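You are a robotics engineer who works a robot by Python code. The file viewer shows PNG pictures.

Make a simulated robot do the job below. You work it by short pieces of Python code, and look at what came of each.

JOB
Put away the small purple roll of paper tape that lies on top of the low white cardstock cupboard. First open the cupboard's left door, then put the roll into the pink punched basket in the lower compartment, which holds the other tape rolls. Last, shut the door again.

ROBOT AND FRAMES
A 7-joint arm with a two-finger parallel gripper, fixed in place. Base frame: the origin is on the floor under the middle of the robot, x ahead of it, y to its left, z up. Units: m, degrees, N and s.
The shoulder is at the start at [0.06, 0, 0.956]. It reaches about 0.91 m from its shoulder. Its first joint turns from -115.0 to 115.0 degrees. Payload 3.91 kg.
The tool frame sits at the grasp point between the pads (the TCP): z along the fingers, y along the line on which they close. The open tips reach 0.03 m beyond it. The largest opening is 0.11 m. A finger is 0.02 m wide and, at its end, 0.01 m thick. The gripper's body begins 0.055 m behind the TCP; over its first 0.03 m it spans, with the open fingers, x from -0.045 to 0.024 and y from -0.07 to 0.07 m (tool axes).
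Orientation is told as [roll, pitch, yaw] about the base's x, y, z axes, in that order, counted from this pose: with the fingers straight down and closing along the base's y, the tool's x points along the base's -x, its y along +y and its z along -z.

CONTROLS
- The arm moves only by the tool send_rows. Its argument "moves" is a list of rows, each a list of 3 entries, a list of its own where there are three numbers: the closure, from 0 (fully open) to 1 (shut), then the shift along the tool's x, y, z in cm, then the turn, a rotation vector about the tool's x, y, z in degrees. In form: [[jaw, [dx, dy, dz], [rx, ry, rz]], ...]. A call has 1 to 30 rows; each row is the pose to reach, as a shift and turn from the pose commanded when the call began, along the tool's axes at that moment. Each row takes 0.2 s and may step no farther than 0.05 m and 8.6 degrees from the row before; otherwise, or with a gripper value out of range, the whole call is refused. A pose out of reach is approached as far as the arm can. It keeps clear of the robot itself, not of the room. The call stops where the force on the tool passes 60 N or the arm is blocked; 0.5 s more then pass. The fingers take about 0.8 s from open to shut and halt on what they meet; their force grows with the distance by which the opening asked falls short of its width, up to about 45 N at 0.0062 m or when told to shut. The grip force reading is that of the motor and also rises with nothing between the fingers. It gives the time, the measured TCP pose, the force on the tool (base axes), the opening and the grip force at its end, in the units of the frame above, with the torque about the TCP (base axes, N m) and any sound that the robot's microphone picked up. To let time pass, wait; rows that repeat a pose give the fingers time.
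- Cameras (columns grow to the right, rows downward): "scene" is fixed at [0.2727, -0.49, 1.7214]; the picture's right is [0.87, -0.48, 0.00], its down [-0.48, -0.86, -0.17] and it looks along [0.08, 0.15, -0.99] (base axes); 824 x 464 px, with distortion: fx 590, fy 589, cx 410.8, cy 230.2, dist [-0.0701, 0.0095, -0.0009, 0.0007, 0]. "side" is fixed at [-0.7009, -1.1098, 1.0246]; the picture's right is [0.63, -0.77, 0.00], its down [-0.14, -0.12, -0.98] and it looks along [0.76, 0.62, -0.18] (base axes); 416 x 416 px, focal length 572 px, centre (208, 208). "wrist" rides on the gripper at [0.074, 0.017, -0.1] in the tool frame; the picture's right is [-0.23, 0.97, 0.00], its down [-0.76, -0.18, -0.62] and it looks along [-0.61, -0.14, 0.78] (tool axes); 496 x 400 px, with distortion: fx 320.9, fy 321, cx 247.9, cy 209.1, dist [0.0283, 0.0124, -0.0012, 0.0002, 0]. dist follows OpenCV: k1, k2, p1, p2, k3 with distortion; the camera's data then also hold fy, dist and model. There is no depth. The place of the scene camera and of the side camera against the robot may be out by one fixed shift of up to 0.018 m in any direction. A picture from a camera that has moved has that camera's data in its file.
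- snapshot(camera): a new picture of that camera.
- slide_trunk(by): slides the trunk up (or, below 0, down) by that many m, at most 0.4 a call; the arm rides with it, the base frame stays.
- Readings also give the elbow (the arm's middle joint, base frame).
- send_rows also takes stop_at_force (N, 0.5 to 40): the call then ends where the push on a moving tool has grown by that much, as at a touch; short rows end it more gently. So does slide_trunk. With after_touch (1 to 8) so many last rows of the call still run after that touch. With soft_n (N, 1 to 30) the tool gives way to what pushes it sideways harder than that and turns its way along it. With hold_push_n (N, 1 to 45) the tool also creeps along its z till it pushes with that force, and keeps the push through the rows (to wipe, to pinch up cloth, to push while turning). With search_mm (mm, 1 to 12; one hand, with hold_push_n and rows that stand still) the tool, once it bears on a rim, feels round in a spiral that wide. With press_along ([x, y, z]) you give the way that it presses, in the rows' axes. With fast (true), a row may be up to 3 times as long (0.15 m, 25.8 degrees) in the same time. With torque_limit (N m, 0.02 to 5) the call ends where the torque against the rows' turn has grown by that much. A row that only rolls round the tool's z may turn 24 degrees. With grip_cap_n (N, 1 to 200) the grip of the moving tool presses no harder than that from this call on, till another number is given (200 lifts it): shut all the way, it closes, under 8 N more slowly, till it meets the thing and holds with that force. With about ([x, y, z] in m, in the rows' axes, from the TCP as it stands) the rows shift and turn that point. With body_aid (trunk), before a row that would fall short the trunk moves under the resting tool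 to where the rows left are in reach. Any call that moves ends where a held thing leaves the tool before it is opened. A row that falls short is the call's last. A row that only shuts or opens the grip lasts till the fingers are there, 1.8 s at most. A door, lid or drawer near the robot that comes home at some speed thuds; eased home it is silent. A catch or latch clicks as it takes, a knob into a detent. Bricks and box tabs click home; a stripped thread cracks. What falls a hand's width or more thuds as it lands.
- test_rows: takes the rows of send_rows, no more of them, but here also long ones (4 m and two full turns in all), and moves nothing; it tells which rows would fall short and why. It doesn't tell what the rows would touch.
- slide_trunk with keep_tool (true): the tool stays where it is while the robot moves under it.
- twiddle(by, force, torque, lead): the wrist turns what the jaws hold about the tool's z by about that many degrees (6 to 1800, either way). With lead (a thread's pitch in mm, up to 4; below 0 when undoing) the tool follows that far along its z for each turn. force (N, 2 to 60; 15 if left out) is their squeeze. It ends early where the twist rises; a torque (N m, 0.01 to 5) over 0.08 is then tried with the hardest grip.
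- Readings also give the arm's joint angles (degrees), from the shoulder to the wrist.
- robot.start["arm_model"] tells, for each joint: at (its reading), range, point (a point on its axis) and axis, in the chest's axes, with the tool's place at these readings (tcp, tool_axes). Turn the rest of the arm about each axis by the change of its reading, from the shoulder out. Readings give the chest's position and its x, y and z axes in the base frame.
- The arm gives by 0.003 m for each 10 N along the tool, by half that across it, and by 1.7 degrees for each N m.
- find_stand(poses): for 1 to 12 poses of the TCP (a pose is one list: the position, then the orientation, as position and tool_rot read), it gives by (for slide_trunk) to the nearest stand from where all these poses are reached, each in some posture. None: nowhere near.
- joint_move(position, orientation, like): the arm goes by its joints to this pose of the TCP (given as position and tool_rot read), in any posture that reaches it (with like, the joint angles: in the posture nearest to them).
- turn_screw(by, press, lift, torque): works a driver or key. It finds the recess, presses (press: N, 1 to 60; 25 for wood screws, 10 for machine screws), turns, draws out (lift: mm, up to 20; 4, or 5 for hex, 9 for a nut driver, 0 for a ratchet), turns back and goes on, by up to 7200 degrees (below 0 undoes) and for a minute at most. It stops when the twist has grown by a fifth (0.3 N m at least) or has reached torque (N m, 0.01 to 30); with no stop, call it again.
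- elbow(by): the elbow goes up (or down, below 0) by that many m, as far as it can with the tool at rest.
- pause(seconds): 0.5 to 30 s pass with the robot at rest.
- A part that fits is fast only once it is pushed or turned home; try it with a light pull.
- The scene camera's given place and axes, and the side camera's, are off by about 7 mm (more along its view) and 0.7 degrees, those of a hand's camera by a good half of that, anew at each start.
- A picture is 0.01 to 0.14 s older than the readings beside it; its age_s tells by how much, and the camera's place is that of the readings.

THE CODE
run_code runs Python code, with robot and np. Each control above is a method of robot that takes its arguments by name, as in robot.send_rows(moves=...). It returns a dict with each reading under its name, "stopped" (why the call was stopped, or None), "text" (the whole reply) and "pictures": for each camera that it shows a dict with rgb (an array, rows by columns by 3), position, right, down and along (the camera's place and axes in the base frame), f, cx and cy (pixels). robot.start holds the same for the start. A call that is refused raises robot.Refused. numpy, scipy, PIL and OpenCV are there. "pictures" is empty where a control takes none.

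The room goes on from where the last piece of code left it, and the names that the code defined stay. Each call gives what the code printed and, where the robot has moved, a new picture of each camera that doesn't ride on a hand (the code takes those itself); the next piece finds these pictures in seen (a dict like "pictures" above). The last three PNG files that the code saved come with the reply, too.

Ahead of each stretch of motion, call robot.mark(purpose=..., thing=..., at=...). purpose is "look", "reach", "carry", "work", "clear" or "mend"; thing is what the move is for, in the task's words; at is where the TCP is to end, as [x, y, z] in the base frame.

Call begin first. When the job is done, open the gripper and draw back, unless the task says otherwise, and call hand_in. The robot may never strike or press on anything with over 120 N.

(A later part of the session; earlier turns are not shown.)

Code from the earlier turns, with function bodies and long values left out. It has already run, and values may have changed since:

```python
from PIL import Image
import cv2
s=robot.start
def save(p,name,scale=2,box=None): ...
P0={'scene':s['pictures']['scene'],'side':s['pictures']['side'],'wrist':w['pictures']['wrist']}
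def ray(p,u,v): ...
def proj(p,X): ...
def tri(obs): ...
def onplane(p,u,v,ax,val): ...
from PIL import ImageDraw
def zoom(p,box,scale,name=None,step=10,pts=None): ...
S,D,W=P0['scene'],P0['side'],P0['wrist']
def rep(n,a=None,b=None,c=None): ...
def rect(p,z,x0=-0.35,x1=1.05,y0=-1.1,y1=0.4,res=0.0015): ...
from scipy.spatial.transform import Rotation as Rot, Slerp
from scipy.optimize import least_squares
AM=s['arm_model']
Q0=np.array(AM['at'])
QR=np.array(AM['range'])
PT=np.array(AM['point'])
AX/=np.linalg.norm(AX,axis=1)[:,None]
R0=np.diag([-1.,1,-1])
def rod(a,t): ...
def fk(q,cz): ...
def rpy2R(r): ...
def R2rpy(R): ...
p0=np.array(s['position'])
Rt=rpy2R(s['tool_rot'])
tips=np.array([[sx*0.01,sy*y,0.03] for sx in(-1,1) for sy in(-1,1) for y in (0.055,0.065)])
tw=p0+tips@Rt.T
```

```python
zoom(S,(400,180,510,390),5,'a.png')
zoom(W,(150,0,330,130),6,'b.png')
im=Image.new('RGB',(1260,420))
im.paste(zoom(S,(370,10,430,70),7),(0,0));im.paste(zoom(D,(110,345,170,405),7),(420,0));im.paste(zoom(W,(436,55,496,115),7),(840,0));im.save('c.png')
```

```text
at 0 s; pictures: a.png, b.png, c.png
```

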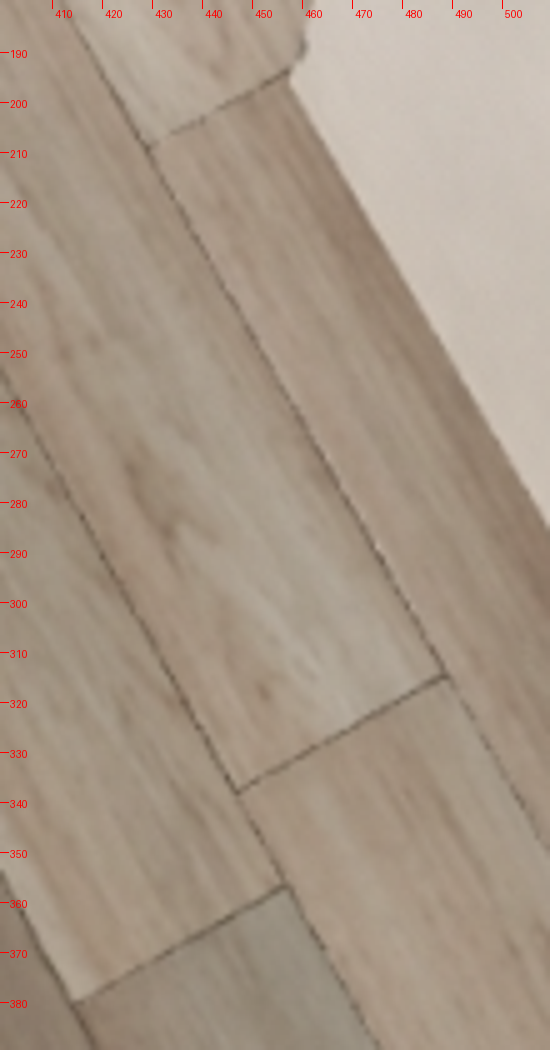

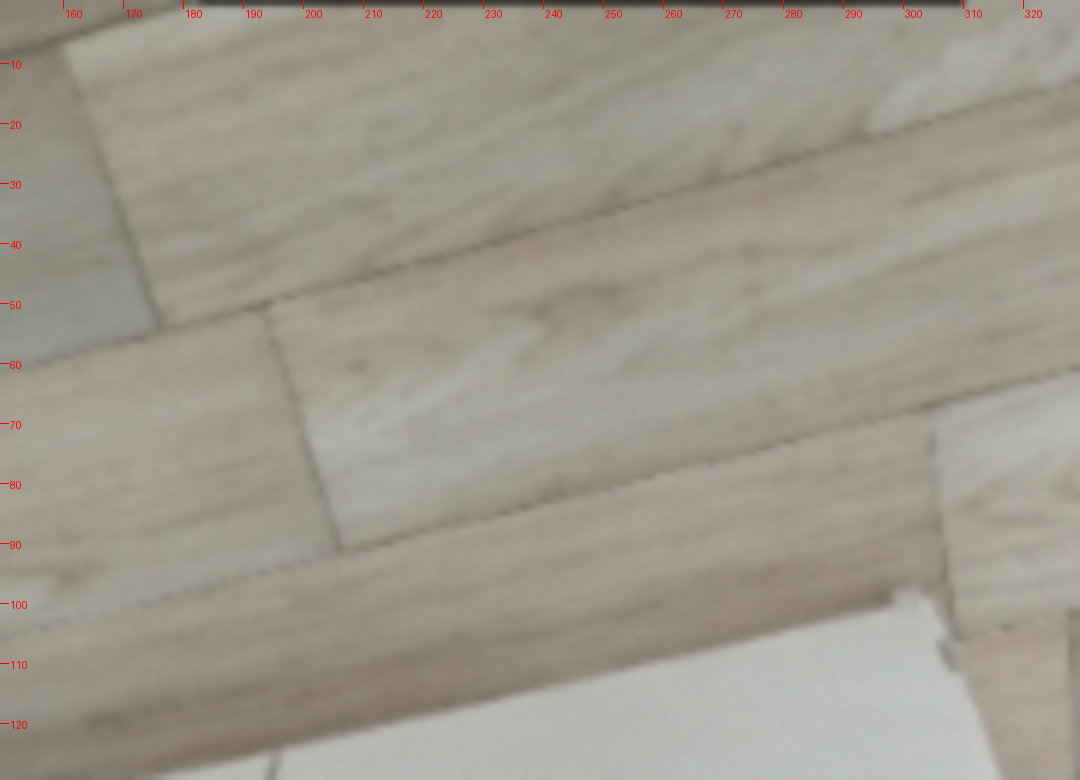

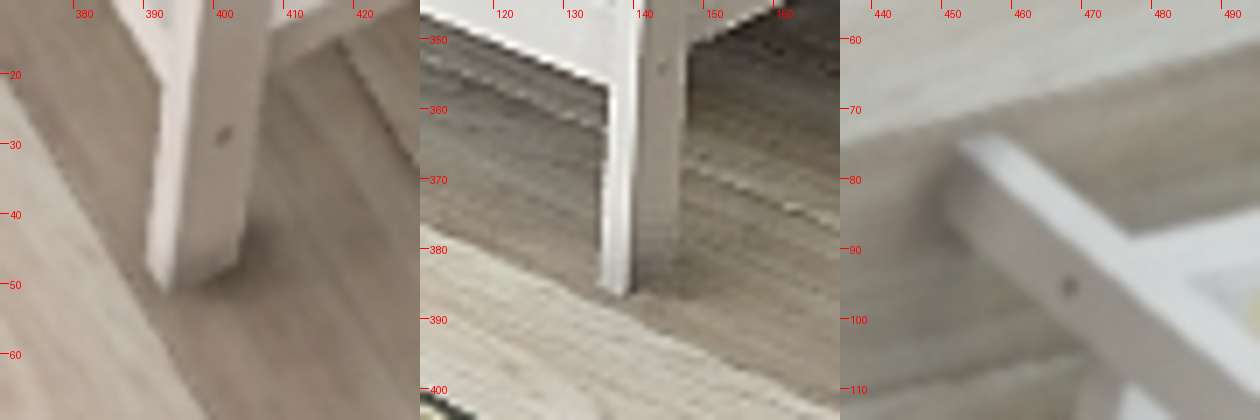

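```python
def corr(p,e):
    # e: shift (camera axes, m) and rotvec (camera axes, rad)
    C=np.stack([p['right'],p['down'],p['along']],1).astype(float)
    U,_,Vt=np.linalg.svd(C);C=U@Vt
    q=dict(p);q['position']=np.array(p['position'])+C@e[:3]
    C2=C@Rot.from_rotvec(e[3:]).as_matrix();q['right'],q['down'],q['along']=C2.T
    return q
PICS={'S0':('scene',S),'D0':('side',D),'W0':('wrist',W)}
OBS={
'Ltop':{'S0':(591,285),'D0':(367.5,224.5),'W0':(175,258)},
'Lbot':{'S0':(569,291.5),'D0':(363.8,281.3),'W0':(185,214)},
'Rtop':{'S0':(617,328.5),'D0':(401.5,229.3),'W0':(137,264.5)},
'Rbot':{'S0':(592,329.5),'D0':(397.5,288.2),'W0':(152.3,220.3)},
'Lcor':{'S0':(555.5,299.5),'D0':(358.3,283.3),'W0':(180,205.3)},
'gapbot':{'S0':(529,318),'W0':(195.7,124.5)},
'roll':{'S0':(614.5,239),'D0':(354.8,167.5)},
'corner':{'S0':(481.3,73.3),'D0':(237.5,165.8)},
'hut':{'S0':(487.5,97.5),'D0':(245.5,191.3)},
'hub':{'S0':(485.3,109.5),'D0':(245.5,205.3),'W0':(354.5,229.5)},
'hlt':{'S0':(460.3,187),'D0':(242.7,394),'W0':(308,111)},
'hlb':{'S0':(459.3,191),'D0':(242.7,407),'W0':(306.5,106)},
'screw':{'S0':(401.5,28.8),'D0':(144,354),'W0':(468.3,95.4)},
'foot':{'S0':(393.8,51.3),'D0':(139.2,386.7),'W0':(452.6,75.7)},
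'f1':{'S0':(429,209.3),'W0':(304.7,67)},
'f2':{'S0':(446.8,338),'W0':(193.7,50)},
'f3':{'S0':(488.8,314.5),'W0':(206.3,91.5)},
'f4':{'S0':(456.8,356.3),'W0':(176,54.3)},
'f5':{'S0':(414,380),'W0':(159.5,7)},
}
FLOOR=['foot','f1','f2','f3','f4','f5']
KNOWN=[('W0',tw[0],(150.8,196.5),2.),('W0',tw[4],(134,165),2.5),('W0',tw[2],(377,150),2.),('W0',tw[6],(378,110.5),2.5),
       ('D0',tw[2],(173,88.5),0.7),('D0',tw[6],(166.6,88.4),0.7),('D0',tw[4],(207.5,87.5),0.7)]
def bundle(verbose=True):
    names=list(OBS)
    X0=np.array([tri([(PICS[k][1],*uv) for k,uv in OBS[n].items()])[0] for n in names])
    def unpack(x): return {'scene':x[0:6],'side':x[6:12],'wrist':x[12:18]},x[18:21],dict(zip(names,x[21:].reshape(-1,3)))
    def cams(E,sh):
        o={}
        for k,(c,p) in PICS.items():
            q=corr(p,E[c])
            if c!='wrist': q['position']=q['position']+sh
            o[k]=q
        return o
    def res(x):
        E,sh,X=unpack(x);C=cams(E,sh);r=[]
        for n in names:
            for k,uv in OBS[n].items(): r+=list((proj(C[k],X[n])-uv)/(0.6 if k in('S0','D0','W0') else 1.5 if k[0]=='W' else 0.8))
        for k,P,uv,sg in KNOWN: r+=list((proj(C[k],P)-uv)/sg)
        for n in FLOOR: r.append(X[n][2]/0.001)
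        for a,b in(('Ltop','Lbot'),('Rtop','Rbot'),('hub','hlb'),('hut','hlt')): r+=list((X[a]-X[b])[:2]/0.001)
        r.append((X['Ltop'][2]-X['Rtop'][2])/0.001)
        for c,k in(('scene',1),('side',1),('wrist',.55)):
            r+=list(E[c][:3]/(k*np.array([.004,.004,.007])))+list(E[c][3:]/(k*np.radians(.45)))
        r+=list(sh/0.008)
        return np.array(r)
    o=least_squares(res,np.r_[np.zeros(21),X0.ravel()],x_scale=0.01,loss='soft_l1',f_scale=2)
    E,sh,X=unpack(o.x);cov=np.linalg.inv(o.jac.T@o.jac);sd=np.sqrt(np.diag(cov))[21:].reshape(-1,3)
    if verbose:
        print('cost',o.cost,len(o.fun),'shift',sh.round(4))
        for c in E: print(c,E[c][:3].round(4),np.degrees(E[c][3:]).round(2))
        for n,d_ in zip(names,sd): print(n,X[n].round(4),d_.round(4))
    return E,sh,X
E,SH,XP=bundle()
def fix(p,c):
    q=corr(p,E[c])
    if c!='wrist': q['position']=q['position']+SH
    return q
Sc,Dc,Wc=fix(S,'scene'),fix(D,'side'),fix(W,'wrist')
xd=XP['Ltop'][0]
print('door top at gap',onplane(Dc,386.3,190,0,xd),'gap',onplane(Wc,151,280,0,xd),onplane(Wc,195.7,124.5,0,xd))
```

```text
cost 11.079879774872412 146 shift [-0.0084  0.0036 -0.0004]
scene [-0.0027  0.0003  0.0002] [ 0.31 -0.37 -0.12]
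side [ 0.0004 -0.0001  0.001 ] [ 0.01  0.04 -0.02]
wrist [-0.0015 -0.0007 -0.001 ] [-0.13  0.06  0.25]
Ltop [ 0.5596 -0.5571  0.737 ] [0.0024 0.0017 0.0017]
Lbot [ 0.5593 -0.5571  0.5969] [0.0024 0.0018 0.0023]
Rtop [ 0.5599 -0.6398  0.737 ] [0.0025 0.0018 0.0018]
Rbot [ 0.5598 -0.6399  0.5969] [0.0025 0.0019 0.0023]
Lcor [ 0.5279 -0.5573  0.6005] [0.0025 0.0018 0.0023]
gapbot [ 0.5628 -0.5999  0.0661] [0.004  0.003  0.0108]
roll [ 0.5867 -0.5066  0.8676] [0.0024 0.0018 0.0019]
corner [ 0.5502 -0.1807  0.8519] [0.0024 0.0021 0.002 ]
hut [ 0.5599 -0.2006  0.7829] [0.0024 0.0021 0.0021]
hub [ 0.5582 -0.2036  0.7429] [0.0024 0.0018 0.0019]
hlt [ 0.5597 -0.2012  0.1779] [0.0026 0.0022 0.0034]
hlb [ 0.5582 -0.2033  0.1383] [0.0026 0.0021 0.0034]
screw [0.6587 0.314  0.1174] [0.0042 0.0042 0.0044]
foot [ 0.6302  0.3156 -0.    ] [0.0038 0.0035 0.001 ]
f1 [ 0.4776 -0.1821 -0.    ] [0.003  0.0028 0.001 ]
f2 [ 3.384e-01 -5.382e-01 -1.000e-04] [0.0029 0.0027 0.001 ]
f3 [ 0.478  -0.5389 -0.    ] [0.003  0.0027 0.001 ]
f4 [ 0.3377 -0.5987  0.    ] [0.003  0.0027 0.001 ]
f5 [ 1.999e-01 -5.983e-01  1.000e-04] [0.003  0.0027 0.001 ]
door top at gap [ 0.5596 -0.5992  0.8246] gap [ 0.5596 -0.5968  0.7844] [ 0.5596 -0.598   0.0738]
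at 0 s; pictures: none, as the robot has not moved
```

```python
HINGE=np.array([0.558,-0.2025,0]);BAR=np.array([0.526,-0.557,0.68])
def Rz(d): return Rot.from_euler('z',d,degrees=True).as_matrix()
def hand(yaw,down,top=True):
    z=Rz(yaw)@np.array([np.cos(np.radians(down)),0,-np.sin(np.radians(down))])
    y=Rz(yaw)@np.array([0,-1. if top else 1.,0])
    return np.stack([np.cross(y,z),y,z],1)
def swing(p,R,th): return HINGE+Rz(-th)@(p-HINGE),Rz(-th)@R
def jac(q,cz):
    p,R,T=fk(q,cz);J=np.zeros((6,7))
    for i in range(7):
        a=T[i][0]@AX[i];o=T[i][0]@PT[i]+T[i][1];J[:3,i]=np.cross(a,p-o);J[3:,i]=a*0.3
    return p,R,J
def ik(q,p,R,cz,n=30):
    q=np.array(q,float)
    for _ in range(n):
        pc,Rc,J=jac(q,cz);e=np.r_[p-pc,0.3*Rot.from_matrix(R@Rc.T).as_rotvec()]
        if np.linalg.norm(e)<2e-4: break
        for _ in range(3):
            dq=np.degrees(J.T@np.linalg.solve(J@J.T+1e-4*np.eye(6),e))
            bad=((q<=QR[:,0])&(dq<0))|((q>=QR[:,1])&(dq>0))
            if not bad.any(): break
            J[:,bad]=0
        dq*=min(1,15/max(np.abs(dq).max(),1e-9));q=np.clip(q+dq,QR[:,0],QR[:,1])
    return q,np.linalg.norm(e)
def seg(a,b,n): return [np.array(a)+(np.array(b)-np.array(a))*t for t in np.linspace(0,1,n)]
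LS=[(1,PT[1],0.058,'sh')]+[(2,x,0.048,'up') for x in seg(PT[2],[0.06,0,0.33],9)]+[(2,(PT[3]+[0.06,0,0.33])/2,0.052,'el'),(2,PT[3],0.055,'el'),(3,(PT[3]+PT[4])/2,0.05,'el')]+[(3,x,0.043,'fo') for x in seg(PT[4],PT[5],9)]+[(4,PT[5],0.046,'wr')]
def toolsph(wd):
    L=[([0,0,z],0.04,'neck') for z in(-0.17,-0.14,-0.115)]
    L+=[([x,y,z],0.017,'body') for x in(-0.03,0.01) for y in(-0.045,-0.022,0,0.022,0.045) for z in(-0.07,-0.095)]
    L+=[([0.08,0.018,-0.115],0.024,'cam'),([0.05,0.01,-0.125],0.012,'cam')]
    L+=[([x,sy*(wd/2+0.005),z],0.0055,'fin') for x in(-0.005,0.005) for sy in(-1,1) for z in(0.025,0.012,0)]
    L+=[([0,sy*(wd/2+0.006),z],0.011,'fin') for sy in(-1,1) for z in(-0.015,-0.03,-0.045,-0.06)]
    return L
def spheres(q,cz,wd):
    p,R,T=fk(q,cz);TS=toolsph(wd)
    C=[T[i][0]@x+T[i][1] for i,x,r,n in LS]+[p+R@np.array(x) for x,r,n in TS]
    return np.array(C),np.array([l[2] for l in LS]+[l[1] for l in TS]),np.array([l[3] for l in LS]+[l[2] for l in TS])
def sbox(C,lo,hi):
    d=np.maximum(np.array(lo)-C,C-np.array(hi));return np.linalg.norm(np.maximum(d,0),axis=1)+np.minimum(d.max(1),0)
def scyl(C,c,r,z0,z1):
    d=np.stack([np.linalg.norm(C[:,:2]-c,axis=1)-r,np.maximum(z0-C[:,2],C[:,2]-z1)],1);return np.linalg.norm(np.maximum(d,0),axis=1)+np.minimum(d.max(1),0)
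BOX={'top':([0.55,-1.02,0.826],[1.0,-0.18,0.852]),'rdoor':([0.5595,-1.0,0.07],[0.579,-0.599,0.825]),'rhandle':([0.52,-0.646,0.59],[0.56,-0.634,0.743]),
     'lside':([0.578,-0.222,0],[1.0,-0.2,0.83]),'pinkbox':([0.625,-0.548,0.85],[0.87,-0.225,0.97]),'cake':([0.62,-0.79,0.85],[0.82,-0.59,0.97])}
def clear(q,cz,wd,th,full=False):
    C,r,n=spheres(q,cz,wd);o={}
    Cd=(C-HINGE)@Rz(-th)+HINGE
    o['door']=sbox(Cd,[0.5595,-0.598,0.07],[0.579,-0.2025,0.825])-r
    for k,(lo,hi) in BOX.items(): o[k]=sbox(C,lo,hi)-r
    m=np.where(np.isin(n,['sh','up']),1,0)
    o['trunk']=np.minimum(scyl(C,[0.04,0],0.175,cz-0.2,cz-0.11),scyl(C,[-0.05,0],0.17,0,cz-0.11))-r+m
    if full: return o,n
    return {k:(round(float(v.min()),3),str(n[v.argmin()])) for k,v in o.items()}
def interp(a,b,n):
    sl=Slerp([0,1],Rot.from_matrix([a[1],b[1]]))
    return [(a[0]+(b[0]-a[0])*t,sl(t).as_matrix()) for t in np.linspace(0,1,n+1)[1:]]
def sim(q,path,cz,wd,ths,show=False):
    worst={};err=0;trav=0;lim=999
    if np.isscalar(ths): ths=[ths]*len(path)
    for (p,R),th in zip(path,ths):
        q2,e=ik(q,p,R,cz);trav+=np.abs(q2-q).sum();q=q2;err=max(err,e);lim=min(lim,np.minimum(q-QR[:,0],QR[:,1]-q).min())
        c=clear(q,cz,wd,th)
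        for k,v in c.items():
            if k not in worst or v<worst[k]: worst[k]=v
        if show: print(p.round(3),q.round(0),round(e,4),{k:v for k,v in c.items() if v[0]<0.05})
    return q,round(err,4),round(trav),round(lim),{k:v for k,v in worst.items() if v[0]<0.06}
def ypath(p0,a0,p1,a1,n):
    # a = (yaw, down, roll about the tool's z; 0 = camera beneath)
    return [(np.array(p0)+(np.array(p1)-p0)*t,H(*(np.array(a0)+(np.array(a1)-a0)*t))) for t in np.linspace(0,1,n+1)[1:]]
def H(yaw,down,roll): return hand(yaw,down,False)@Rz(roll)
for cz in (0.956,0.8):
  for roll in (0,180,-180):
    for psi,al in((-20,30),(-35,30),(-35,45),(-20,45)):
        Rg=H(psi,al,roll);pg=BAR-0.008*Rg[:,2]
        path=ypath(p0,(0,90,0),pg-0.08*Rg[:,2],(psi,al,roll),25)+[(pg,Rg)]
        r1=sim(Q0,path,cz,0.04,0)
        ths=np.linspace(0,86,20)
        r2=sim(r1[0],[swing(pg,Rg,t) for t in ths],cz,0.01,ths)
        print(cz,roll,psi,al,r1[0].round(),r1[1:4],'|',r2[0].round(),r2[1:4],r2[4].get('door'),r2[4].get('trunk'))
```

```text
0.956 0 -20 30 [  74.   76.   26.   76.  114.   23. -165.] (np.float64(0.0001), 552, 0) | [  91.   96.    2.  147.  164.  115. -172.] (np.float64(0.2262), 365, 0) (0.003, 'body') (-0.046, 'wr')
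0.956 0 -35 30 [  91.   98.   72.   83.   23.  -29. -106.] (np.float64(0.0001), 613, 7) | [  57.   89.   46.  144.   87. -115.   37.] (np.float64(0.0001), 581, 0) (-0.0, 'fo') (0.003, 'body')
0.956 0 -35 45 [ 73.  74.  36.  77.  46. -10. -88.] (np.float64(0.0), 386, 20) | [  70.   91.   56.  147.   80. -115.   25.] (np.float64(0.0168), 441, 0) (0.001, 'fo') (0.018, 'body')
0.956 0 -20 45 [  71.   73.   27.   71.   54.    9. -102.] (np.float64(0.0), 366, 20) | [  66.   90.   51.  147.   71. -115.   16.] (np.float64(0.0459), 587, 0) (-0.013, 'fin') (0.028, 'body')
0.956 180 -20 30 [ 68.  74.  16.  76. 116.  30.  22.] (np.float64(0.0), 428, 20) | [-47.  96. -45. 147. 140.  11. 172.] (np.float64(0.0559), 920, 0) (-0.012, 'fin') (-0.007, 'fo')
0.956 180 -35 30 [ 63.  72.  14.  83. 153.  31.  -1.] (np.float64(0.0001), 487, 9) | [-33.  83. -40. 144. 139.  -3. 172.] (np.float64(0.0305), 881, 0) (-0.006, 'fin') (0.008, 'body')
0.956 180 -35 45 [ 58.  68.   7.  77. 129.  12.  31.] (np.float64(0.0002), 483, 20) | [-23.  75. -41. 147. 164.   8. 136.] (np.float64(0.0169), 496, 0) (0.002, 'fin') (0.016, 'body')
0.956 180 -20 45 [58. 70.  2. 71. 89. 24. 61.] (np.float64(0.0), 418, 20) | [-39.  93. -53. 147. 127.  26. 172.] (np.float64(0.0459), 757, 0) (-0.014, 'fin') (0.026, 'body')
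0.956 -180 -20 30 [  74.   76.   26.   76.  -66.  -23. -165.] (np.float64(0.0002), 629, 0) | [  46.   86.   36.  147.   79. -110. -144.] (np.float64(0.0274), 486, 0) (-0.004, 'fin') (0.003, 'wr')
0.956 -180 -35 30 [  57.   71.    3.   83.  -30.  -35. -169.] (np.float64(0.0001), 618, 0) | [  32.   72.   22.  144.   89.  -79. -142.] (np.float64(0.0), 349, 0) (0.008, 'fin') (0.008, 'body')
0.956 -180 -35 45 [  63.   69.   15.   77.  -34.   -8. -172.] (np.float64(0.0002), 478, 0) | [  12.   60.   -5.  147.   78.  -40. -141.] (np.float64(0.0168), 378, 0) (0.002, 'fin') (0.016, 'body')
0.956 -180 -20 45 [  87.   91.   68.   71.  -90.   25. -172.] (np.float64(0.0003), 567, 0) | [  66.   90.   51.  147. -109.  115.   16.] (np.float64(0.046), 618, 0) (-0.014, 'fin') (0.026, 'body')
0.8 0 -20 30 [  72.   57.   21.   84.  100.   22. -139.] (np.float64(0.0001), 468, 17) | [ 112.    4.   28.  147.  164.    7. -172.] (np.float64(0.2941), 440, 0) (-0.018, 'body') None
0.8 0 -35 30 [  59.   52.    6.   90.  141.   24. -159.] (np.float64(0.0002), 592, 12) | [-48.  86. -83. 147.  49.  33.  51.] (np.float64(0.0419), 758, 0) (-0.015, 'fin') (0.036, 'body')
0.8 0 -35 45 [ 61.  52.  12.  81.  49.   8. -68.] (np.float64(0.0001), 355, 17) | [ 72.  52.  72. 147. 109. -95.   5.] (np.float64(0.0418), 453, 0) (-0.011, 'fin') (0.056, 'body')
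0.8 0 -20 45 [ 63.  54.  11.  75.  52.  23. -84.] (np.float64(0.0001), 337, 17) | [  75.   69.   86.  147.  104. -115.   -1.] (np.float64(0.0736), 608, 0) (-0.019, 'body') None
0.8 180 -20 30 [ 61.  55.   3.  84. 106.  33.  46.] (np.float64(0.0001), 466, 17) | [-35.  50. -51. 147. 124. -27. 157.] (np.float64(0.0818), 727, 0) (-0.018, 'fin') (0.045, 'body')
0.8 180 -35 30 [ 57.  52.   2.  90. 140.  26.  25.] (np.float64(0.0001), 540, 17) | [-12.  38. -25. 147. 120. -46. 172.] (np.float64(0.0419), 769, 0) (-0.015, 'fin') (0.033, 'body')
0.8 180 -35 45 [51. 52. -5. 81. 78. 17. 91.] (np.float64(0.0001), 496, 17) | [-25.  36. -53. 147. 141. -26. 136.] (np.float64(0.0418), 594, 0) (-0.011, 'fin') (0.048, 'body')
0.8 180 -20 45 [53. 54. -9. 75. 74. 32. 85.] (np.float64(0.0001), 453, 17) | [-26.  34. -52. 147. 129. -23. 137.] (np.float64(0.0736), 687, 0) (-0.015, 'fin') None
0.8 -180 -20 30 [  88.   68.   54.   84.  -68.    0. -172.] (np.float64(0.0001), 657, 0) | [ -48.   73.  -73.  147.   26.   16. -108.] (np.float64(0.0816), 716, 0) (-0.018, 'fin') (0.045, 'body')
0.8 -180 -35 30 [  65.   53.   15.   90.  -32.  -21. -171.] (np.float64(0.0001), 654, 0) | [ -48.   86.  -83.  147.   49.   33. -129.] (np.float64(0.0419), 622, 0) (-0.015, 'fin') (0.033, 'body')
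0.8 -180 -35 45 [  69.   55.   28.   81.  -36.    7. -172.] (np.float64(0.0001), 516, 0) | [ -40.   60.  -79.  147.   34.   24. -121.] (np.float64(0.0417), 546, 0) (-0.011, 'fin') (0.048, 'body')
0.8 -180 -20 45 [  91.   85.   87.   76.  -90.   44. -172.] (np.float64(0.0021), 634, 0) | [ 75.  69.  87. 147. -76. 115.  -1.] (np.float64(0.0736), 585, 0) (-0.015, 'fin') None
at 0 s; pictures: none, as the robot has not moved
```

```python
from scipy.optimize import minimize
import time
def clear(q,cz,wd,th,full=False):
    C,r,n=spheres(q,cz,wd);o={}
    Cd=(C-HINGE)@Rz(-th)+HINGE
    o['door']=sbox(Cd,[0.5595,-0.598,0.07],[0.579,-0.2025,0.825])-r
    for k,(lo,hi) in BOX.items(): o[k]=sbox(C,lo,hi)-r
    m=np.where(np.isin(n,['sh']),1,0)
    o['trunk']=np.minimum(scyl(C,[0.04,0],0.16,cz-0.17,cz-0.11),sbox(C,[-0.22,-0.12,0],[0.0,0.12,cz-0.11]))-r+m
    o['base']=np.minimum(sbox(C,[-0.2,-0.19,0],[0.22,0.19,0.2]),sbox(C,[-0.05,-0.26,0],[0.15,0.26,0.2]))-r
    if full: return o,n
    return {k:(round(float(v.min()),3),str(n[v.argmin()])) for k,v in o.items()}
def maxreach(th,y,z,al,cz,marg=0.015):
    def cons(q):
        o,n=clear(q*50,cz,0.045,th,True);return np.concatenate([o[k] for k in('door','trunk','rdoor','lside')])-marg
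    def eq(q):
        p,R,T=fk(q*50,cz);return [p[1]-y,p[2]-z,R[2,2]+np.sin(np.radians(al)),R[2,1]]
    r=minimize(lambda q:-fk(q*50,cz)[0][0],np.array([80,95,80,80,30,20,60])/50,method='SLSQP',bounds=QR/50,constraints=[{'type':'ineq','fun':cons},{'type':'eq','fun':eq}],options={'maxiter':60})
    return round(-r.fun,3),(r.x*50).round(),r.success
t=time.time()
for th in (70,80,85,90):
    for y,z,al in((-0.42,0.2,35),(-0.42,0.2,50),(-0.5,0.2,35)):
        print(th,y,z,al,maxreach(th,y,z,al,0.42))
print(time.time()-t)
```

```text
70 -0.42 0.2 35 (np.float64(0.574), array([ 89.,  97.,  82.,  87., -88.,  28., 169.]), True)
70 -0.42 0.2 50 (np.float64(0.542), array([ 89.,  94.,  85.,  88., -89.,  45., 172.]), True)
70 -0.5 0.2 35 (np.float64(0.574), array([ 87.,  96.,  81.,  74., 101., -26., -18.]), True)
80 -0.42 0.2 35 (np.float64(0.635), array([ 81.,  97.,  82.,  81.,  72., -27.,  15.]), True)
80 -0.42 0.2 50 (np.float64(0.603), array([ 81.,  97.,  89.,  81.,  77., -48.,   9.]), True)
80 -0.5 0.2 35 (np.float64(0.62), array([ 81.,  97.,  83.,  71.,  73., -27.,  15.]), True)
85 -0.42 0.2 35 (np.float64(0.636), array([ 81., 103.,  90.,  81.,  67., -34.,  12.]), True)
85 -0.42 0.2 50 (np.float64(0.602), array([ 81.,  97.,  90.,  81.,  77., -49.,   9.]), True)
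85 -0.5 0.2 35 (np.float64(0.621), array([ 81., 101.,  90.,  71.,  69., -32.,  13.]), True)
90 -0.42 0.2 35 (np.float64(0.64), array([ 80., 101.,  89.,  80.,  69., -32.,  13.]), True)
90 -0.42 0.2 50 (np.float64(0.607), array([ 80.,  97.,  89.,  80.,  78., -48.,   9.]), True)
90 -0.5 0.2 35 (np.float64(0.625), array([ 80., 100.,  89.,  70.,  70., -31.,  13.]), True)
1.126267433166504
at 0 s; pictures: none, as the robot has not moved
```

```python
for cz in (1.05,1.12):
  for roll in (0,180,-180):
    for psi,al in((-25,15),(-15,30),(-25,30),(-25,42)):
        Rg=H(psi,al,roll);pg=BAR-0.012*Rg[:,2]
        path=ypath(p0+[0,0,cz-0.956],(0,90,0),pg-0.08*Rg[:,2],(psi,al,roll),25)+[(pg,Rg)]
        r1=sim(Q0,path,cz,0.04,0)
        ths=np.linspace(0,87,20)
        r2=sim(r1[0],[swing(pg,Rg,t) for t in ths],cz,0.01,ths)
        print(cz,roll,psi,al,r1[0].round(),float(r1[1]),r1[2:4],'|',r2[0].round(),float(r2[1]),r2[2:4],r2[4].get('door'),r2[4].get('trunk'))
```

```text
1.05 0 -25 15 [  60.   91.    0.   66.  139.   57. -165.] 0.0001 (640, 0) | [  97.  102.    3.  142.  164.  115. -172.] 0.2565 (257, 0) (0.011, 'fin') (0.016, 'wr')
1.05 0 -15 30 [  83.   96.   47.   62.   70.   13. -148.] 0.0001 (590, 10) | [ 112.  118.   34.  140.   -8. -115.  -45.] 0.2076 (771, 0) (-0.026, 'body') (-0.076, 'up')
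1.05 0 -25 30 [  91.  109.   72.   69.   32.  -11. -130.] 0.0001 (617, 6) | [  51.  100.   34.  136.   71. -115.   35.] 0.1266 (675, 0) (-0.023, 'body') (-0.051, 'up')
1.05 0 -25 42 [  79.   91.   46.   67.   43.   -5. -110.] 0.0 (466, 20) | [  63.  100.   39.  142.   61. -115.   26.] 0.0001 (598, 0) (0.012, 'fin') (-0.013, 'up')
1.05 180 -25 15 [ 76.  95.  30.  66. 123.  41.  -3.] 0.0 (526, 20) | [112. 155.  59. 112. 122. 115. -90.] 0.1608 (483, 0) (-0.024, 'body') (-0.068, 'up')
1.05 180 -15 30 [ 70.  88.  19.  62. 100.  31.  28.] 0.0 (464, 20) | [112. 120.  35. 139. 164. 115. -48.] 0.1357 (478, 0) (-0.02, 'fin') (-0.035, 'up')
1.05 180 -25 30 [ 72.  88.  26.  69. 128.  26.   1.] 0.0 (497, 20) | [112. 126.  35. 131. 164. 115. -45.] 0.1623 (480, 0) (-0.02, 'fin') (-0.053, 'up')
1.05 180 -25 42 [ 69.  84.  24.  67. 116.  12.  18.] 0.0 (488, 20) | [-41. 100. -39. 142. 145.  23. 172.] 0.0187 (854, 0) (0.005, 'fin') (-0.075, 'up')
1.05 -180 -25 15 [  59.   91.   -0.   66.  -41.  -57. -165.] 0.0002 (786, 0) | [  40.  102.   28.  127.   83. -115. -139.] 0.0001 (390, 0) (0.011, 'fin') (0.029, 'up')
1.05 -180 -15 30 [  77.   92.   34.   62.  -93.  -21. -154.] 0.0001 (672, 0) | [  46.  100.   28.  140.   66. -115. -144.] 0.0001 (536, 0) (0.012, 'fin') (0.035, 'up')
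1.05 -180 -25 30 [  63.   85.    9.   69.  -50.  -35. -164.] 0.0002 (668, 0) | [  48.   98.   32.  136.   73. -111. -144.] 0.0002 (408, 0) (0.011, 'fin') (0.041, 'up')
1.05 -180 -25 42 [  70.   85.   27.   67.  -63.  -10. -166.] 0.0001 (581, 0) | [  41.   86.   24.  142.   67.  -87. -141.] 0.0001 (442, 0) (0.012, 'fin') (0.035, 'wr')
1.12 0 -25 15 [  59.  103.    0.   51.  137.   54. -162.] 0.0002 (703, 0) | [  99.  118.    8.  122.  164.  115. -172.] 0.2406 (277, 0) (0.011, 'fin') (-0.028, 'up')
1.12 0 -15 30 [  79.  106.   47.   48.   56.   18. -137.] 0.0002 (598, 11) | [ 112.  130.   31.  126.  -16. -115.  -47.] 0.2695 (763, 0) (-0.036, 'neck') (-0.076, 'up')
1.12 0 -25 30 [  86.  116.   72.   57.   27.   -3. -129.] 0.0002 (628, 6) | [ 112.  130.   35.  124.   -8. -115.  -40.] 0.1224 (478, 0) (-0.019, 'fin') (-0.073, 'up')
1.12 0 -25 42 [  77.  101.   46.   56.   36.   -1. -108.] 0.0002 (497, 20) | [  66.  109.   35.  132.   51. -115.   19.] 0.0181 (607, 0) (0.004, 'fin') (-0.045, 'up')
1.12 180 -25 15 [ 75. 107.  34.  51. 112.  38.   3.] 0.0001 (595, 20) | [112. 155.  51.  98. 132. 115. -70.] 0.138 (429, 0) (-0.02, 'fin') (-0.075, 'up')
1.12 180 -15 30 [ 70. 100.  21.  48.  91.  31.  33.] 0.0001 (521, 20) | [112. 130.  31. 126. 164. 115. -47.] 0.1006 (478, 0) (-0.014, 'fin') (-0.063, 'up')
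1.12 180 -25 30 [ 75. 101.  36.  57. 116.  20.  -0.] 0.0001 (570, 20) | [112. 133.  37. 121. 164. 115. -44.] 0.1273 (469, 0) (-0.021, 'fin') (-0.069, 'up')
1.12 180 -25 42 [ 74.  98.  40.  56. 112.   3.   4.] 0.0002 (569, 20) | [-39. 106. -33. 132. 152.  17. 172.] 0.0376 (913, 0) (-0.004, 'fin') (-0.078, 'up')
1.12 -180 -25 15 [  60.  103.    1.   51.  -43.  -54. -162.] 0.0002 (809, 0) | [  41.  111.   26.  115.   76. -115. -145.] 0.0002 (390, 0) (0.011, 'fin') (0.004, 'up')
1.12 -180 -15 30 [  75.  103.   36.   48. -107.  -23. -144.] 0.0001 (722, 0) | [ 112.  155.  135.  137. -164.  115. -172.] 0.3923 (526, 0) (-0.037, 'neck') (-0.074, 'up')
1.12 -180 -25 30 [  62.   96.    7.   57.  -53.  -35. -160.] 0.0002 (701, 0) | [  53.  109.   31.  125.   63. -115. -151.] 0.0001 (397, 0) (0.011, 'fin') (0.009, 'up')
1.12 -180 -25 42 [  69.   95.   27.   56.  -75.  -11. -157.] 0.0002 (634, 0) | [  47.   98.   24.  132.   61.  -93. -146.] 0.0002 (455, 0) (0.012, 'fin') (0.041, 'up')
at 0 s; pictures: none, as the robot has not moved
```

```python
def mkrows(cur,path,jaw):
    pc,Rc=cur
    if np.isscalar(jaw): jaw=[jaw]*len(path)
    return [[float(j),[float(v) for v in (Rc.T@(p-pc)*100)],[float(v) for v in Rot.from_matrix(Rc.T@R).as_rotvec(degrees=True)]] for (p,R),j in zip(path,jaw)]
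CUR=(p0,Rt)
for dz,roll,psi,al in ((0.1,-180,-20,35),(0.1,0,-20,40),(0.1,180,-20,35)):
    Rg=H(psi,al,roll);pg=BAR-0.012*Rg[:,2]
    path=ypath(p0+[0,0,dz],(0,90,0),pg-0.08*Rg[:,2],(psi,al,roll),8)+[(pg,Rg)]+[swing(pg,Rg,t) for t in np.arange(5,91,5)]
    path=[(p-[0,0,dz],R) for p,R in path]
    r=robot.test_rows(moves=mkrows(CUR,path,0.7))
    print(dz,roll,psi,al,{k:v for k,v in r.items() if k!='pictures'})
```

```text
0.1 -180 -20 35 {'stopped': None, 'text': 'every row is in reach', 'every row is in reach': ''}
0.1 0 -20 40 {'stopped': None, 'text': 'every row is in reach', 'every row is in reach': ''}
0.1 180 -20 35 {'stopped': None, 'text': 'every row is in reach', 'every row is in reach': ''}
at 0 s; pictures: scene, side
```

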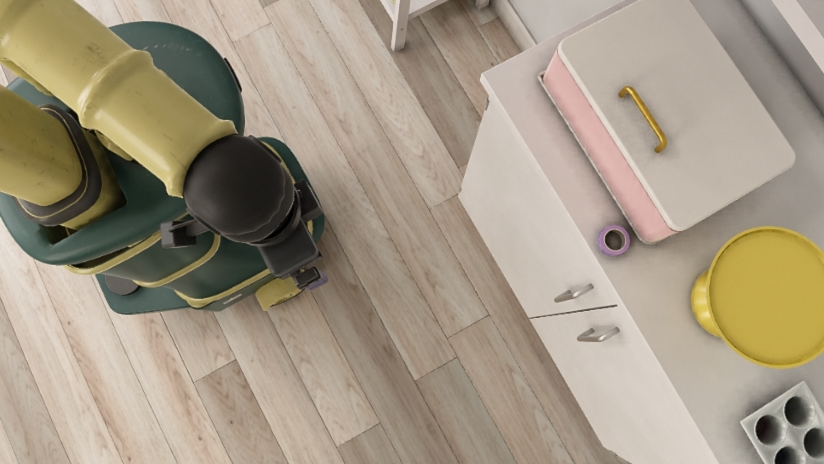

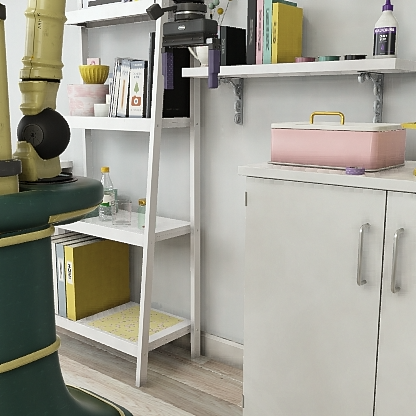

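```python
for dz,roll,psi,al in ((0.0,-180,-25,30),(0.0,0,-25,30),(0.0,180,-25,30),(0.05,-180,-22,30),(0.05,0,-22,30)):
    Rg=H(psi,al,roll);pg=BAR-0.012*Rg[:,2]
    path=ypath(p0+[0,0,dz],(0,90,0),pg-0.08*Rg[:,2],(psi,al,roll),8)+[(pg,Rg)]+[swing(pg,Rg,t) for t in np.arange(5,91,5)]
    path+=[(path[-1][0]-0.05*path[-1][1][:,2],path[-1][1])]
    path=[(p-[0,0,dz],R) for p,R in path]
    r=robot.test_rows(moves=mkrows(CUR,path,0.7))
    print(dz,roll,psi,al,r['text'])
rng=np.random.default_rng(0)
def allsol(p,R,cz,n=120):
    out=[]
    for _ in range(n):
        q=rng.uniform(QR[:,0],QR[:,1]);q,e=ik(q,p,R,cz,60)
        if e<1e-3: out.append(q)
    return sorted(out,key=lambda q:q[2])
for roll in (0,180):
  Rg=H(-20,35,roll);pg=BAR-0.012*Rg[:,2]
  for th in (45,87):
    print('roll',roll,'th',th);last=-999
    for q in allsol(*swing(pg,Rg,th),1.056):
        c=clear(q,1.056,0.01,th)
        if c['trunk'][0]<-0.01 or q[2]-last<5: continue
        last=q[2]
        o,n=clear(q,1.056,0.01,th,True);m=np.isin(n,['up','el','fo','wr'])
        print('  ',q.round(),o['door'][m].min().round(3),c['trunk'])
```

```text
0.0 -180 -25 30 would fall short: row 22, 23, 24, 25, 26, 27, 28 (row 22: joint 4 at its end (1 is at the shoulder); short by 0.03 m and 5.0 degrees; another posture of the arm reaches the last pose; with body_aid the robot looks for a place from which the rows are in reach)
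0.0 0 -25 30 would fall short: row 22, 23, 24, 25, 26, 27, 28 (row 22: joint 4, 6 at its end (1 is at the shoulder); short by 0.029 m and 5.0 degrees; another posture of the arm reaches the last pose; with body_aid the robot looks for a place from which the rows are in reach)
0.0 180 -25 30 would fall short: row 22, 23, 24, 25, 26, 27, 28 (row 22: joint 4 at its end (1 is at the shoulder); short by 0.027 m and 4.0 degrees; another posture of the arm reaches the last pose; with body_aid the robot looks for a place from which the rows are in reach)
0.05 -180 -22 30 every row is in reach
0.05 0 -22 30 every row is in reach
roll 0 th 45
   [ -1. 116. -59. 125.   4. -68.  96.] 0.155 (-0.01, 'up')
   [ 10. 102. -50. 125.   5. -70.  75.] 0.131 (0.03, 'up')
   [ 17.  95. -43. 125.   6. -71.  62.] 0.127 (0.049, 'up')
   [ 23.  90. -37. 125.   6. -72.  52.] 0.126 (0.062, 'up')
   [ 35.  83. -25. 125.   5. -74.  34.] 0.128 (0.077, 'up')
   [ 41.  80. -20. 125.   5. -74.  26.] 0.13 (0.082, 'up')
   [ 47.  78. -13. 125.   5. -75.  18.] 0.132 (0.086, 'up')
   [ 63.  77.   3. 125.   3. -76.  -2.] 0.139 (0.089, 'up')
   [ 71.  78.  10. 125.   3. -77. -10.] 0.143 (0.087, 'up')
   [ 82.  81.  21. 125.   1. -77. -24.] 0.15 (0.081, 'up')
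   [ 91.  85.  29. 125.   0. -77. -36.] 0.155 (0.073, 'up')
   [104.  94.  42. 125.  -2. -77. -56.] 0.155 (0.051, 'up')
   [111. 101.  49. 125.  -3. -77. -68.] 0.155 (0.029, 'up')
roll 0 th 87
   [-62. 115. -43. 140. 118.  32.  29.] 0.155 (-0.01, 'up')
   [-47. 104. -36. 140. -30. -16. 172.] 0.155 (0.025, 'up')
   [ -38.   98.  -30.  140. -164.   14.  -57.] 0.155 (0.042, 'up')
   [ -30.   93.  -25.  140. -134.   20.  -90.] 0.155 (0.052, 'wr')
   [-21.  90. -20. 140.  59. -29.  75.] 0.155 (0.052, 'wr')
   [-11.  87. -12. 140.  66. -40.  64.] 0.155 (0.052, 'wr')
   [  -2.   86.   -5.  140. -111.   51. -122.] 0.155 (0.052, 'wr')
   [  7.  85.   1. 140.  70. -60.  54.] 0.151 (0.052, 'wr')
   [  17.   86.    8.  140. -109.   71. -131.] 0.129 (0.052, 'wr')
   [ 24.  88.  14. 140.  70. -80.  46.] 0.108 (0.052, 'wr')
   [ 38.  92.  23. 140.  68. -96.  40.] 0.065 (0.052, 'wr')
   [  48.   97.   30.  140. -115.  108. -145.] 0.035 (0.043, 'up')
roll 180 th 45
   [  2. 112. -57. 125.   4. -69. -90.] 0.15 (0.001, 'up')
   [  12.   99.  -47.  125.    5.  -71. -111.] 0.128 (0.039, 'up')
   [  24.   89.  -36.  125.    6.  -72. -130.] 0.126 (0.064, 'up')
   [  33.   84.  -27.  125.    5.  -74. -143.] 0.128 (0.075, 'up')
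   [  42.   80.  -18.  125.    5.  -75. -156.] 0.13 (0.083, 'up')
   [  48.   78.  -12.  125.    5.  -75. -163.] 0.132 (0.086, 'up')
   [  54.   77.   -7.  125.    4.  -76. -170.] 0.135 (0.088, 'up')
   [ 69.  77.   8. 125.   3. -77. 172.] 0.142 (0.088, 'up')
   [ 91.  85.  29. 125.   0. -78. 143.] 0.155 (0.073, 'up')
   [ 96.  88.  35. 125.  -1. -77. 135.] 0.155 (0.066, 'up')
   [105.  96.  43. 125.  -2. -77. 121.] 0.155 (0.046, 'up')
   [112. 102.  49. 125.  -3. -77. 110.] 0.155 (0.025, 'up')
roll 180 th 87
   [-62. 115. -43. 140. -61. -32.  28.] 0.155 (-0.009, 'up')
   [-50. 106. -37. 140. -41. -18.   4.] 0.155 (0.018, 'up')
   [-40.  99. -31. 140.   8. -14. -48.] 0.155 (0.039, 'up')
   [ -29.   93.  -25.  140. -133.   21.   89.] 0.155 (0.052, 'wr')
   [ -21.   90.  -19.  140. -120.   30.   73.] 0.155 (0.052, 'wr')
   [ -10.   87.  -12.  140. -114.   41.   64.] 0.155 (0.052, 'wr')
   [  10.   85.    3.  140. -110.   63.   53.] 0.146 (0.052, 'wr')
   [  19.   86.   10.  140. -110.   73.   49.] 0.124 (0.052, 'wr')
   [  27.   88.   16.  140.   70.  -83. -135.] 0.1 (0.052, 'wr')
   [  37.   92.   23.  140.   68.  -95. -139.] 0.068 (0.052, 'wr')
   [  47.   96.   29.  140. -114.  107.   36.] 0.039 (0.046, 'up')
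at 0 s; pictures: scene, side
```

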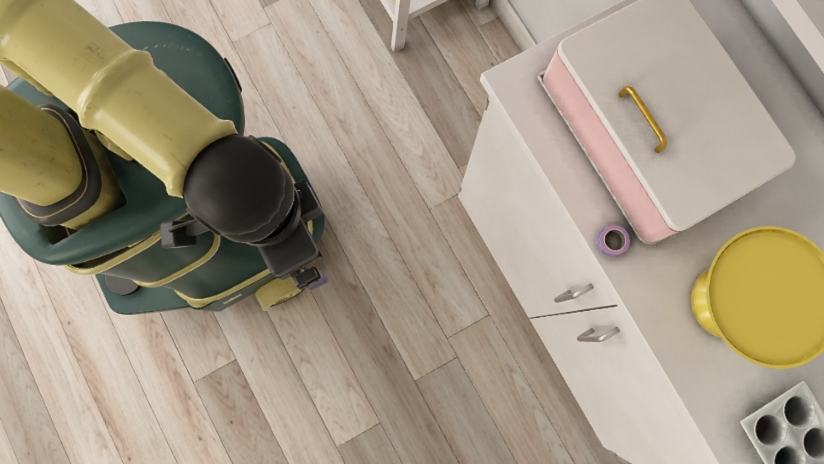

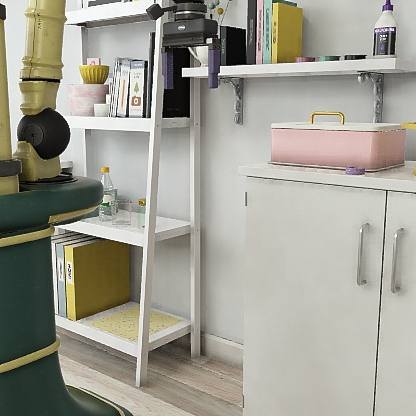

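```python
BAR=np.array([0.526,-0.557,0.672])
Rg=H(-20,35,0);pg=BAR-0.015*Rg[:,2];pre=pg-0.10*Rg[:,2]
ql,e=ik([62,75,0,85,-40,-30,10],pre,Rg,1.056);print(ql.round(),e)
qs,_=ik(Q0,p0,Rt,1.056)
print(min(min(v[0] for v in clear(qs+(ql-qs)*t,1.056,0.11,0).values()) for t in np.linspace(0,1,20)))
def st(r):
    global LAST
    LAST=r
    print({k:v for k,v in r.items() if k not in('pictures','text','chest axes')})
def pose(r): return np.array(r['position']),rpy2R(r['tool_rot'])
robot.mark(purpose='reach',thing="cupboard's left door handle",at=pg.tolist())
st(robot.slide_trunk(by=0.1,keep_tool=True))
st(robot.joint_move(position=pre.tolist(),orientation=R2rpy(Rg).tolist(),like=ql.tolist()))
CUR=(pre,Rg)
def snap(c): return robot.snapshot(camera=c)['pictures'][c]
W1=snap('wrist')
zoom(W1,(0,0,496,400),2,'a.png',step=20,pts=proj(fix(W1,'wrist'),[XP[k] for k in('Ltop','Lbot','Rtop','Rbot','Lcor')]+[BAR]))
```

```text
[ 70.  73.   8.  89. -59. -38.  14.] 1.8132805865444568e-06
0.074
{'stopped': None, 'time_s': 2.1, 'position': [0.1961, -0.319, 1.0833], 'tool_rot': [0.0, -0.1, 0.0], 'wrist_force': [0.0, 0.7, 0.1], 'torque': [0.04, 0.03, -0.01], 'width': 0.11, 'finger_force': 0.2, 'joint angles': [60.1, 5.1, -7.4, 120.8, 0.8, 54.1, -67.9], 'elbow': [0.0945, -0.0658, 1.439], 'trunk travel left (down, up)': [-0.641, 0.349], 'chest position': [0.0001, 0.0006, 1.0565]}
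{'stopped': None, 'time_s': 6.0, 'position': [0.4381, -0.5252, 0.7381], 'tool_rot': [0.5, -55.2, -20.4], 'wrist_force': [0.5, 0.3, -0.9], 'torque': [-0.03, 0.0, -0.01], 'width': 0.11, 'finger_force': 0.0, 'joint angles': [69.7, 72.5, 7.1, 89.1, -58.9, -38.7, 15.0], 'elbow': [0.1987, -0.3562, 1.1359], 'trunk travel left (down, up)': [-0.641, 0.349], 'chest position': [-0.0004, -0.0006, 1.0558]}
at 6 s; pictures: scene, side, a.png
```

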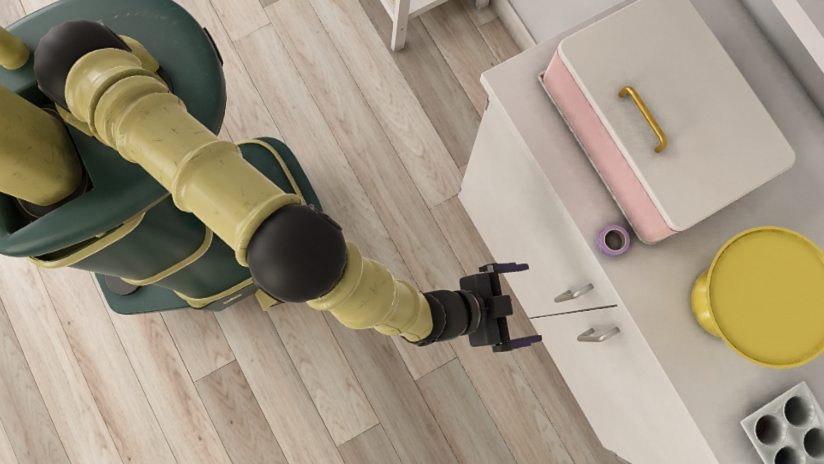

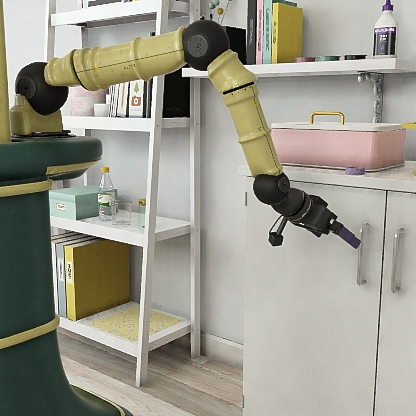

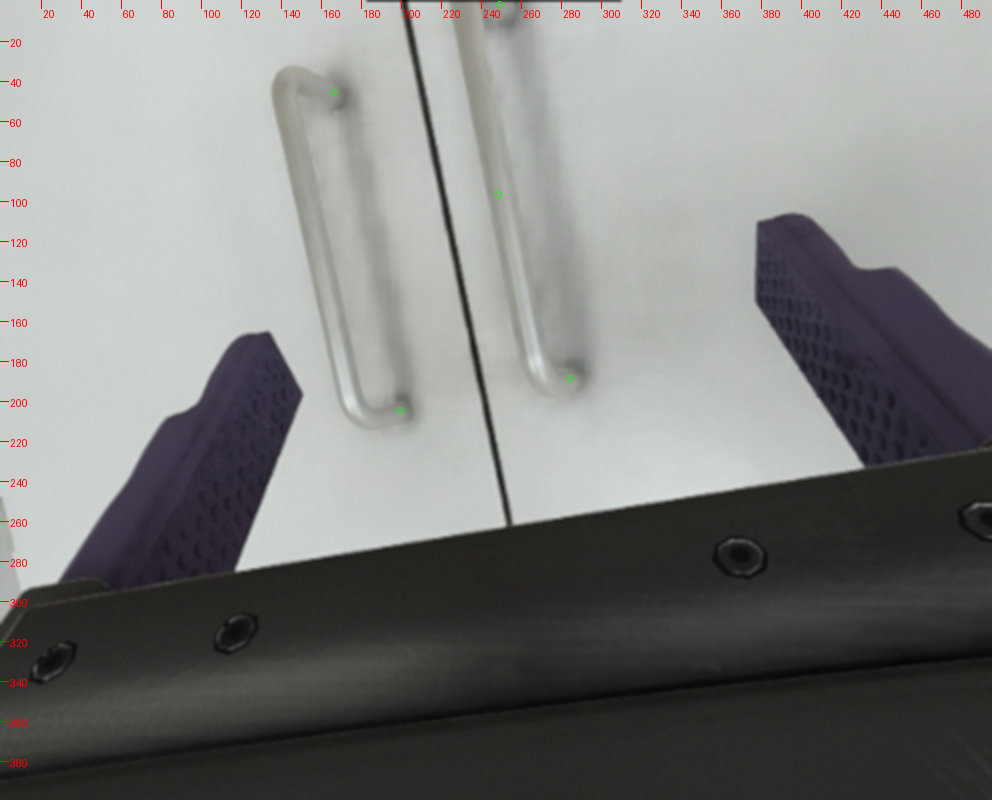

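```python
def ease(n): 
    t=np.linspace(0,1,n+1)[1:];return t*t*(3-2*t)
path=[(pre+(pg-pre)*t,Rg) for t in ease(7)]+[(pg,Rg)]
jaw=[0.68]*7+[1.0]
r=robot.send_rows(moves=mkrows(CUR,path,jaw));st(r);CUR=(pg,Rg);print(pg)
W2=snap('wrist')
zoom(W2,(0,0,496,400),2,'a.png',step=20)
print(robot.test_rows(moves=mkrows(CUR,[swing(pg,Rg,t) for t in np.arange(3,90,3)],1.0))['text'])
```

```text
{'stopped': None, 'time_s': 8.3, 'position': [0.5142, -0.5545, 0.6798], 'tool_rot': [0.0, -55.1, -20.1], 'wrist_force': [-0.4, -2.0, 0.8], 'torque': [0.0, 0.06, -0.07], 'width': 0.0097, 'finger_force': 44.9, 'joint angles': [63.8, 85.8, 9.0, 64.8, -66.3, -30.4, 27.6], 'elbow': [0.2357, -0.3483, 1.0458], "joints allow a turn about the tool's z of": [350.0, -250.0], 'trunk travel left (down, up)': [-0.641, 0.349], 'chest position': [-0.0003, -0.0006, 1.0558]}
[ 0.51445373 -0.5527975   0.68060365]
every row is in reach
at 8 s; pictures: scene, side, a.png
```

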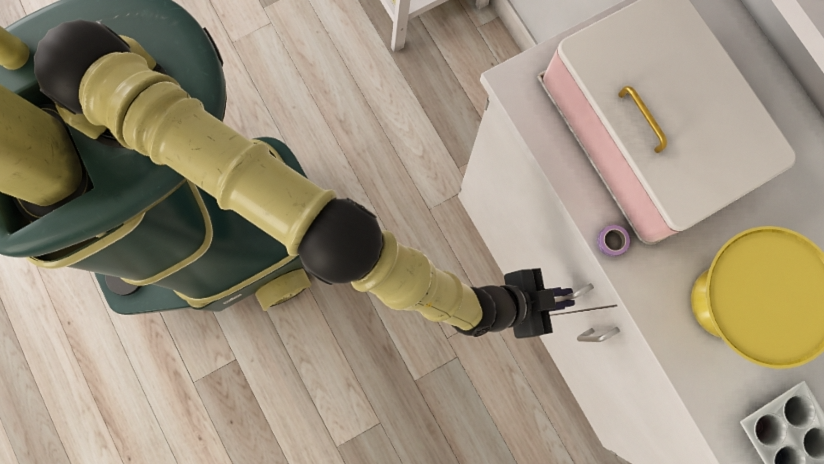

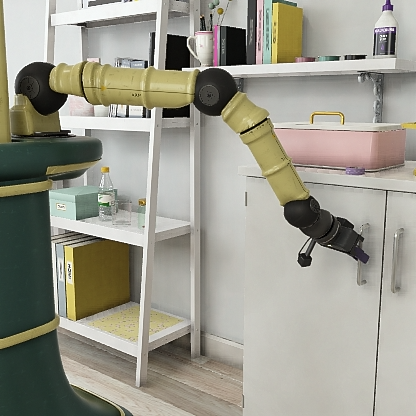

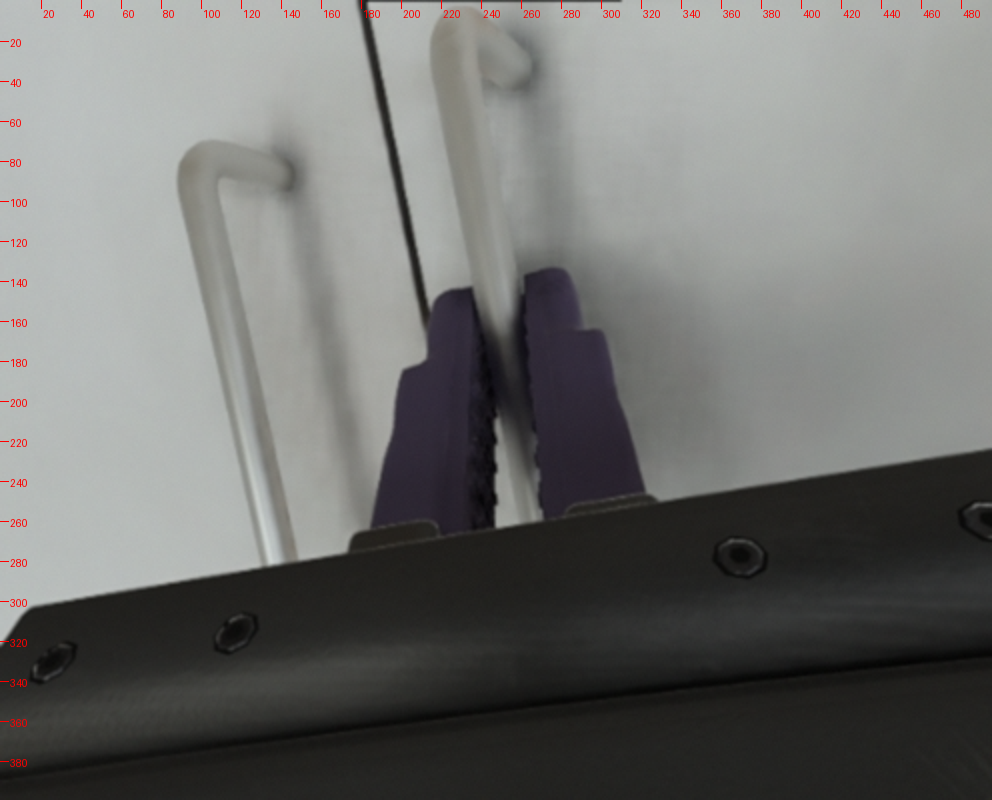

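```python
robot.mark(purpose='work',thing="cupboard's left door",at=swing(pg,Rg,87)[0].tolist())
ths=np.r_[0.4,1.2,2.5,4.5,np.arange(7,57,3.5),58.5,60]
path=[swing(pg,Rg,t) for t in ths]
r=robot.send_rows(moves=mkrows(CUR,path,1.0));st(r);CUR=path[-1];print(CUR[0],R2rpy(CUR[1]))
print(clear(np.array(r['joint angles']),r['chest position'][2],0.01,60))
print(robot.test_rows(moves=mkrows(CUR,[swing(pg,Rg,t) for t in np.arange(63,94,3)],1.0))['text'])
S3,D3,W3=snap('scene'),snap('side'),snap('wrist')
save(S3,'a.png',2);save(D3,'b.png',2);save(W3,'c.png',1.5)
```

```text
{'stopped': None, 'time_s': 12.8, 'position': [0.2357, -0.3391, 0.68], 'tool_rot': [-0.4, -54.9, -79.4], 'wrist_force': [7.1, 3.5, -0.3], 'torque': [-0.06, -0.04, 0.02], 'width': 0.0097, 'finger_force': 44.8, 'joint angles': [63.6, 83.6, 10.8, 135.8, 20.3, -95.4, 2.8], 'elbow': [0.2403, -0.3468, 1.0585], "joints allow a turn about the tool's z of": [230.0, -230.0], 'trunk travel left (down, up)': [-0.641, 0.349], 'chest position': [0.0001, -0.0006, 1.0524]}
[ 0.23286033 -0.33993658  0.68060365] [-1.27222187e-14 -5.50000000e+01 -8.00000000e+01]
{'door': (0.013, 'fin'), 'top': (0.272, 'body'), 'rdoor': (0.386, 'fin'), 'rhandle': (0.379, 'fin'), 'lside': (0.297, 'body'), 'pinkbox': (0.337, 'el'), 'cake': (0.406, 'el'), 'trunk': (0.07, 'wr'), 'base': (0.458, 'cam')}
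every row is in reach
at 13 s; pictures: scene, side, a.png, b.png, c.png
```

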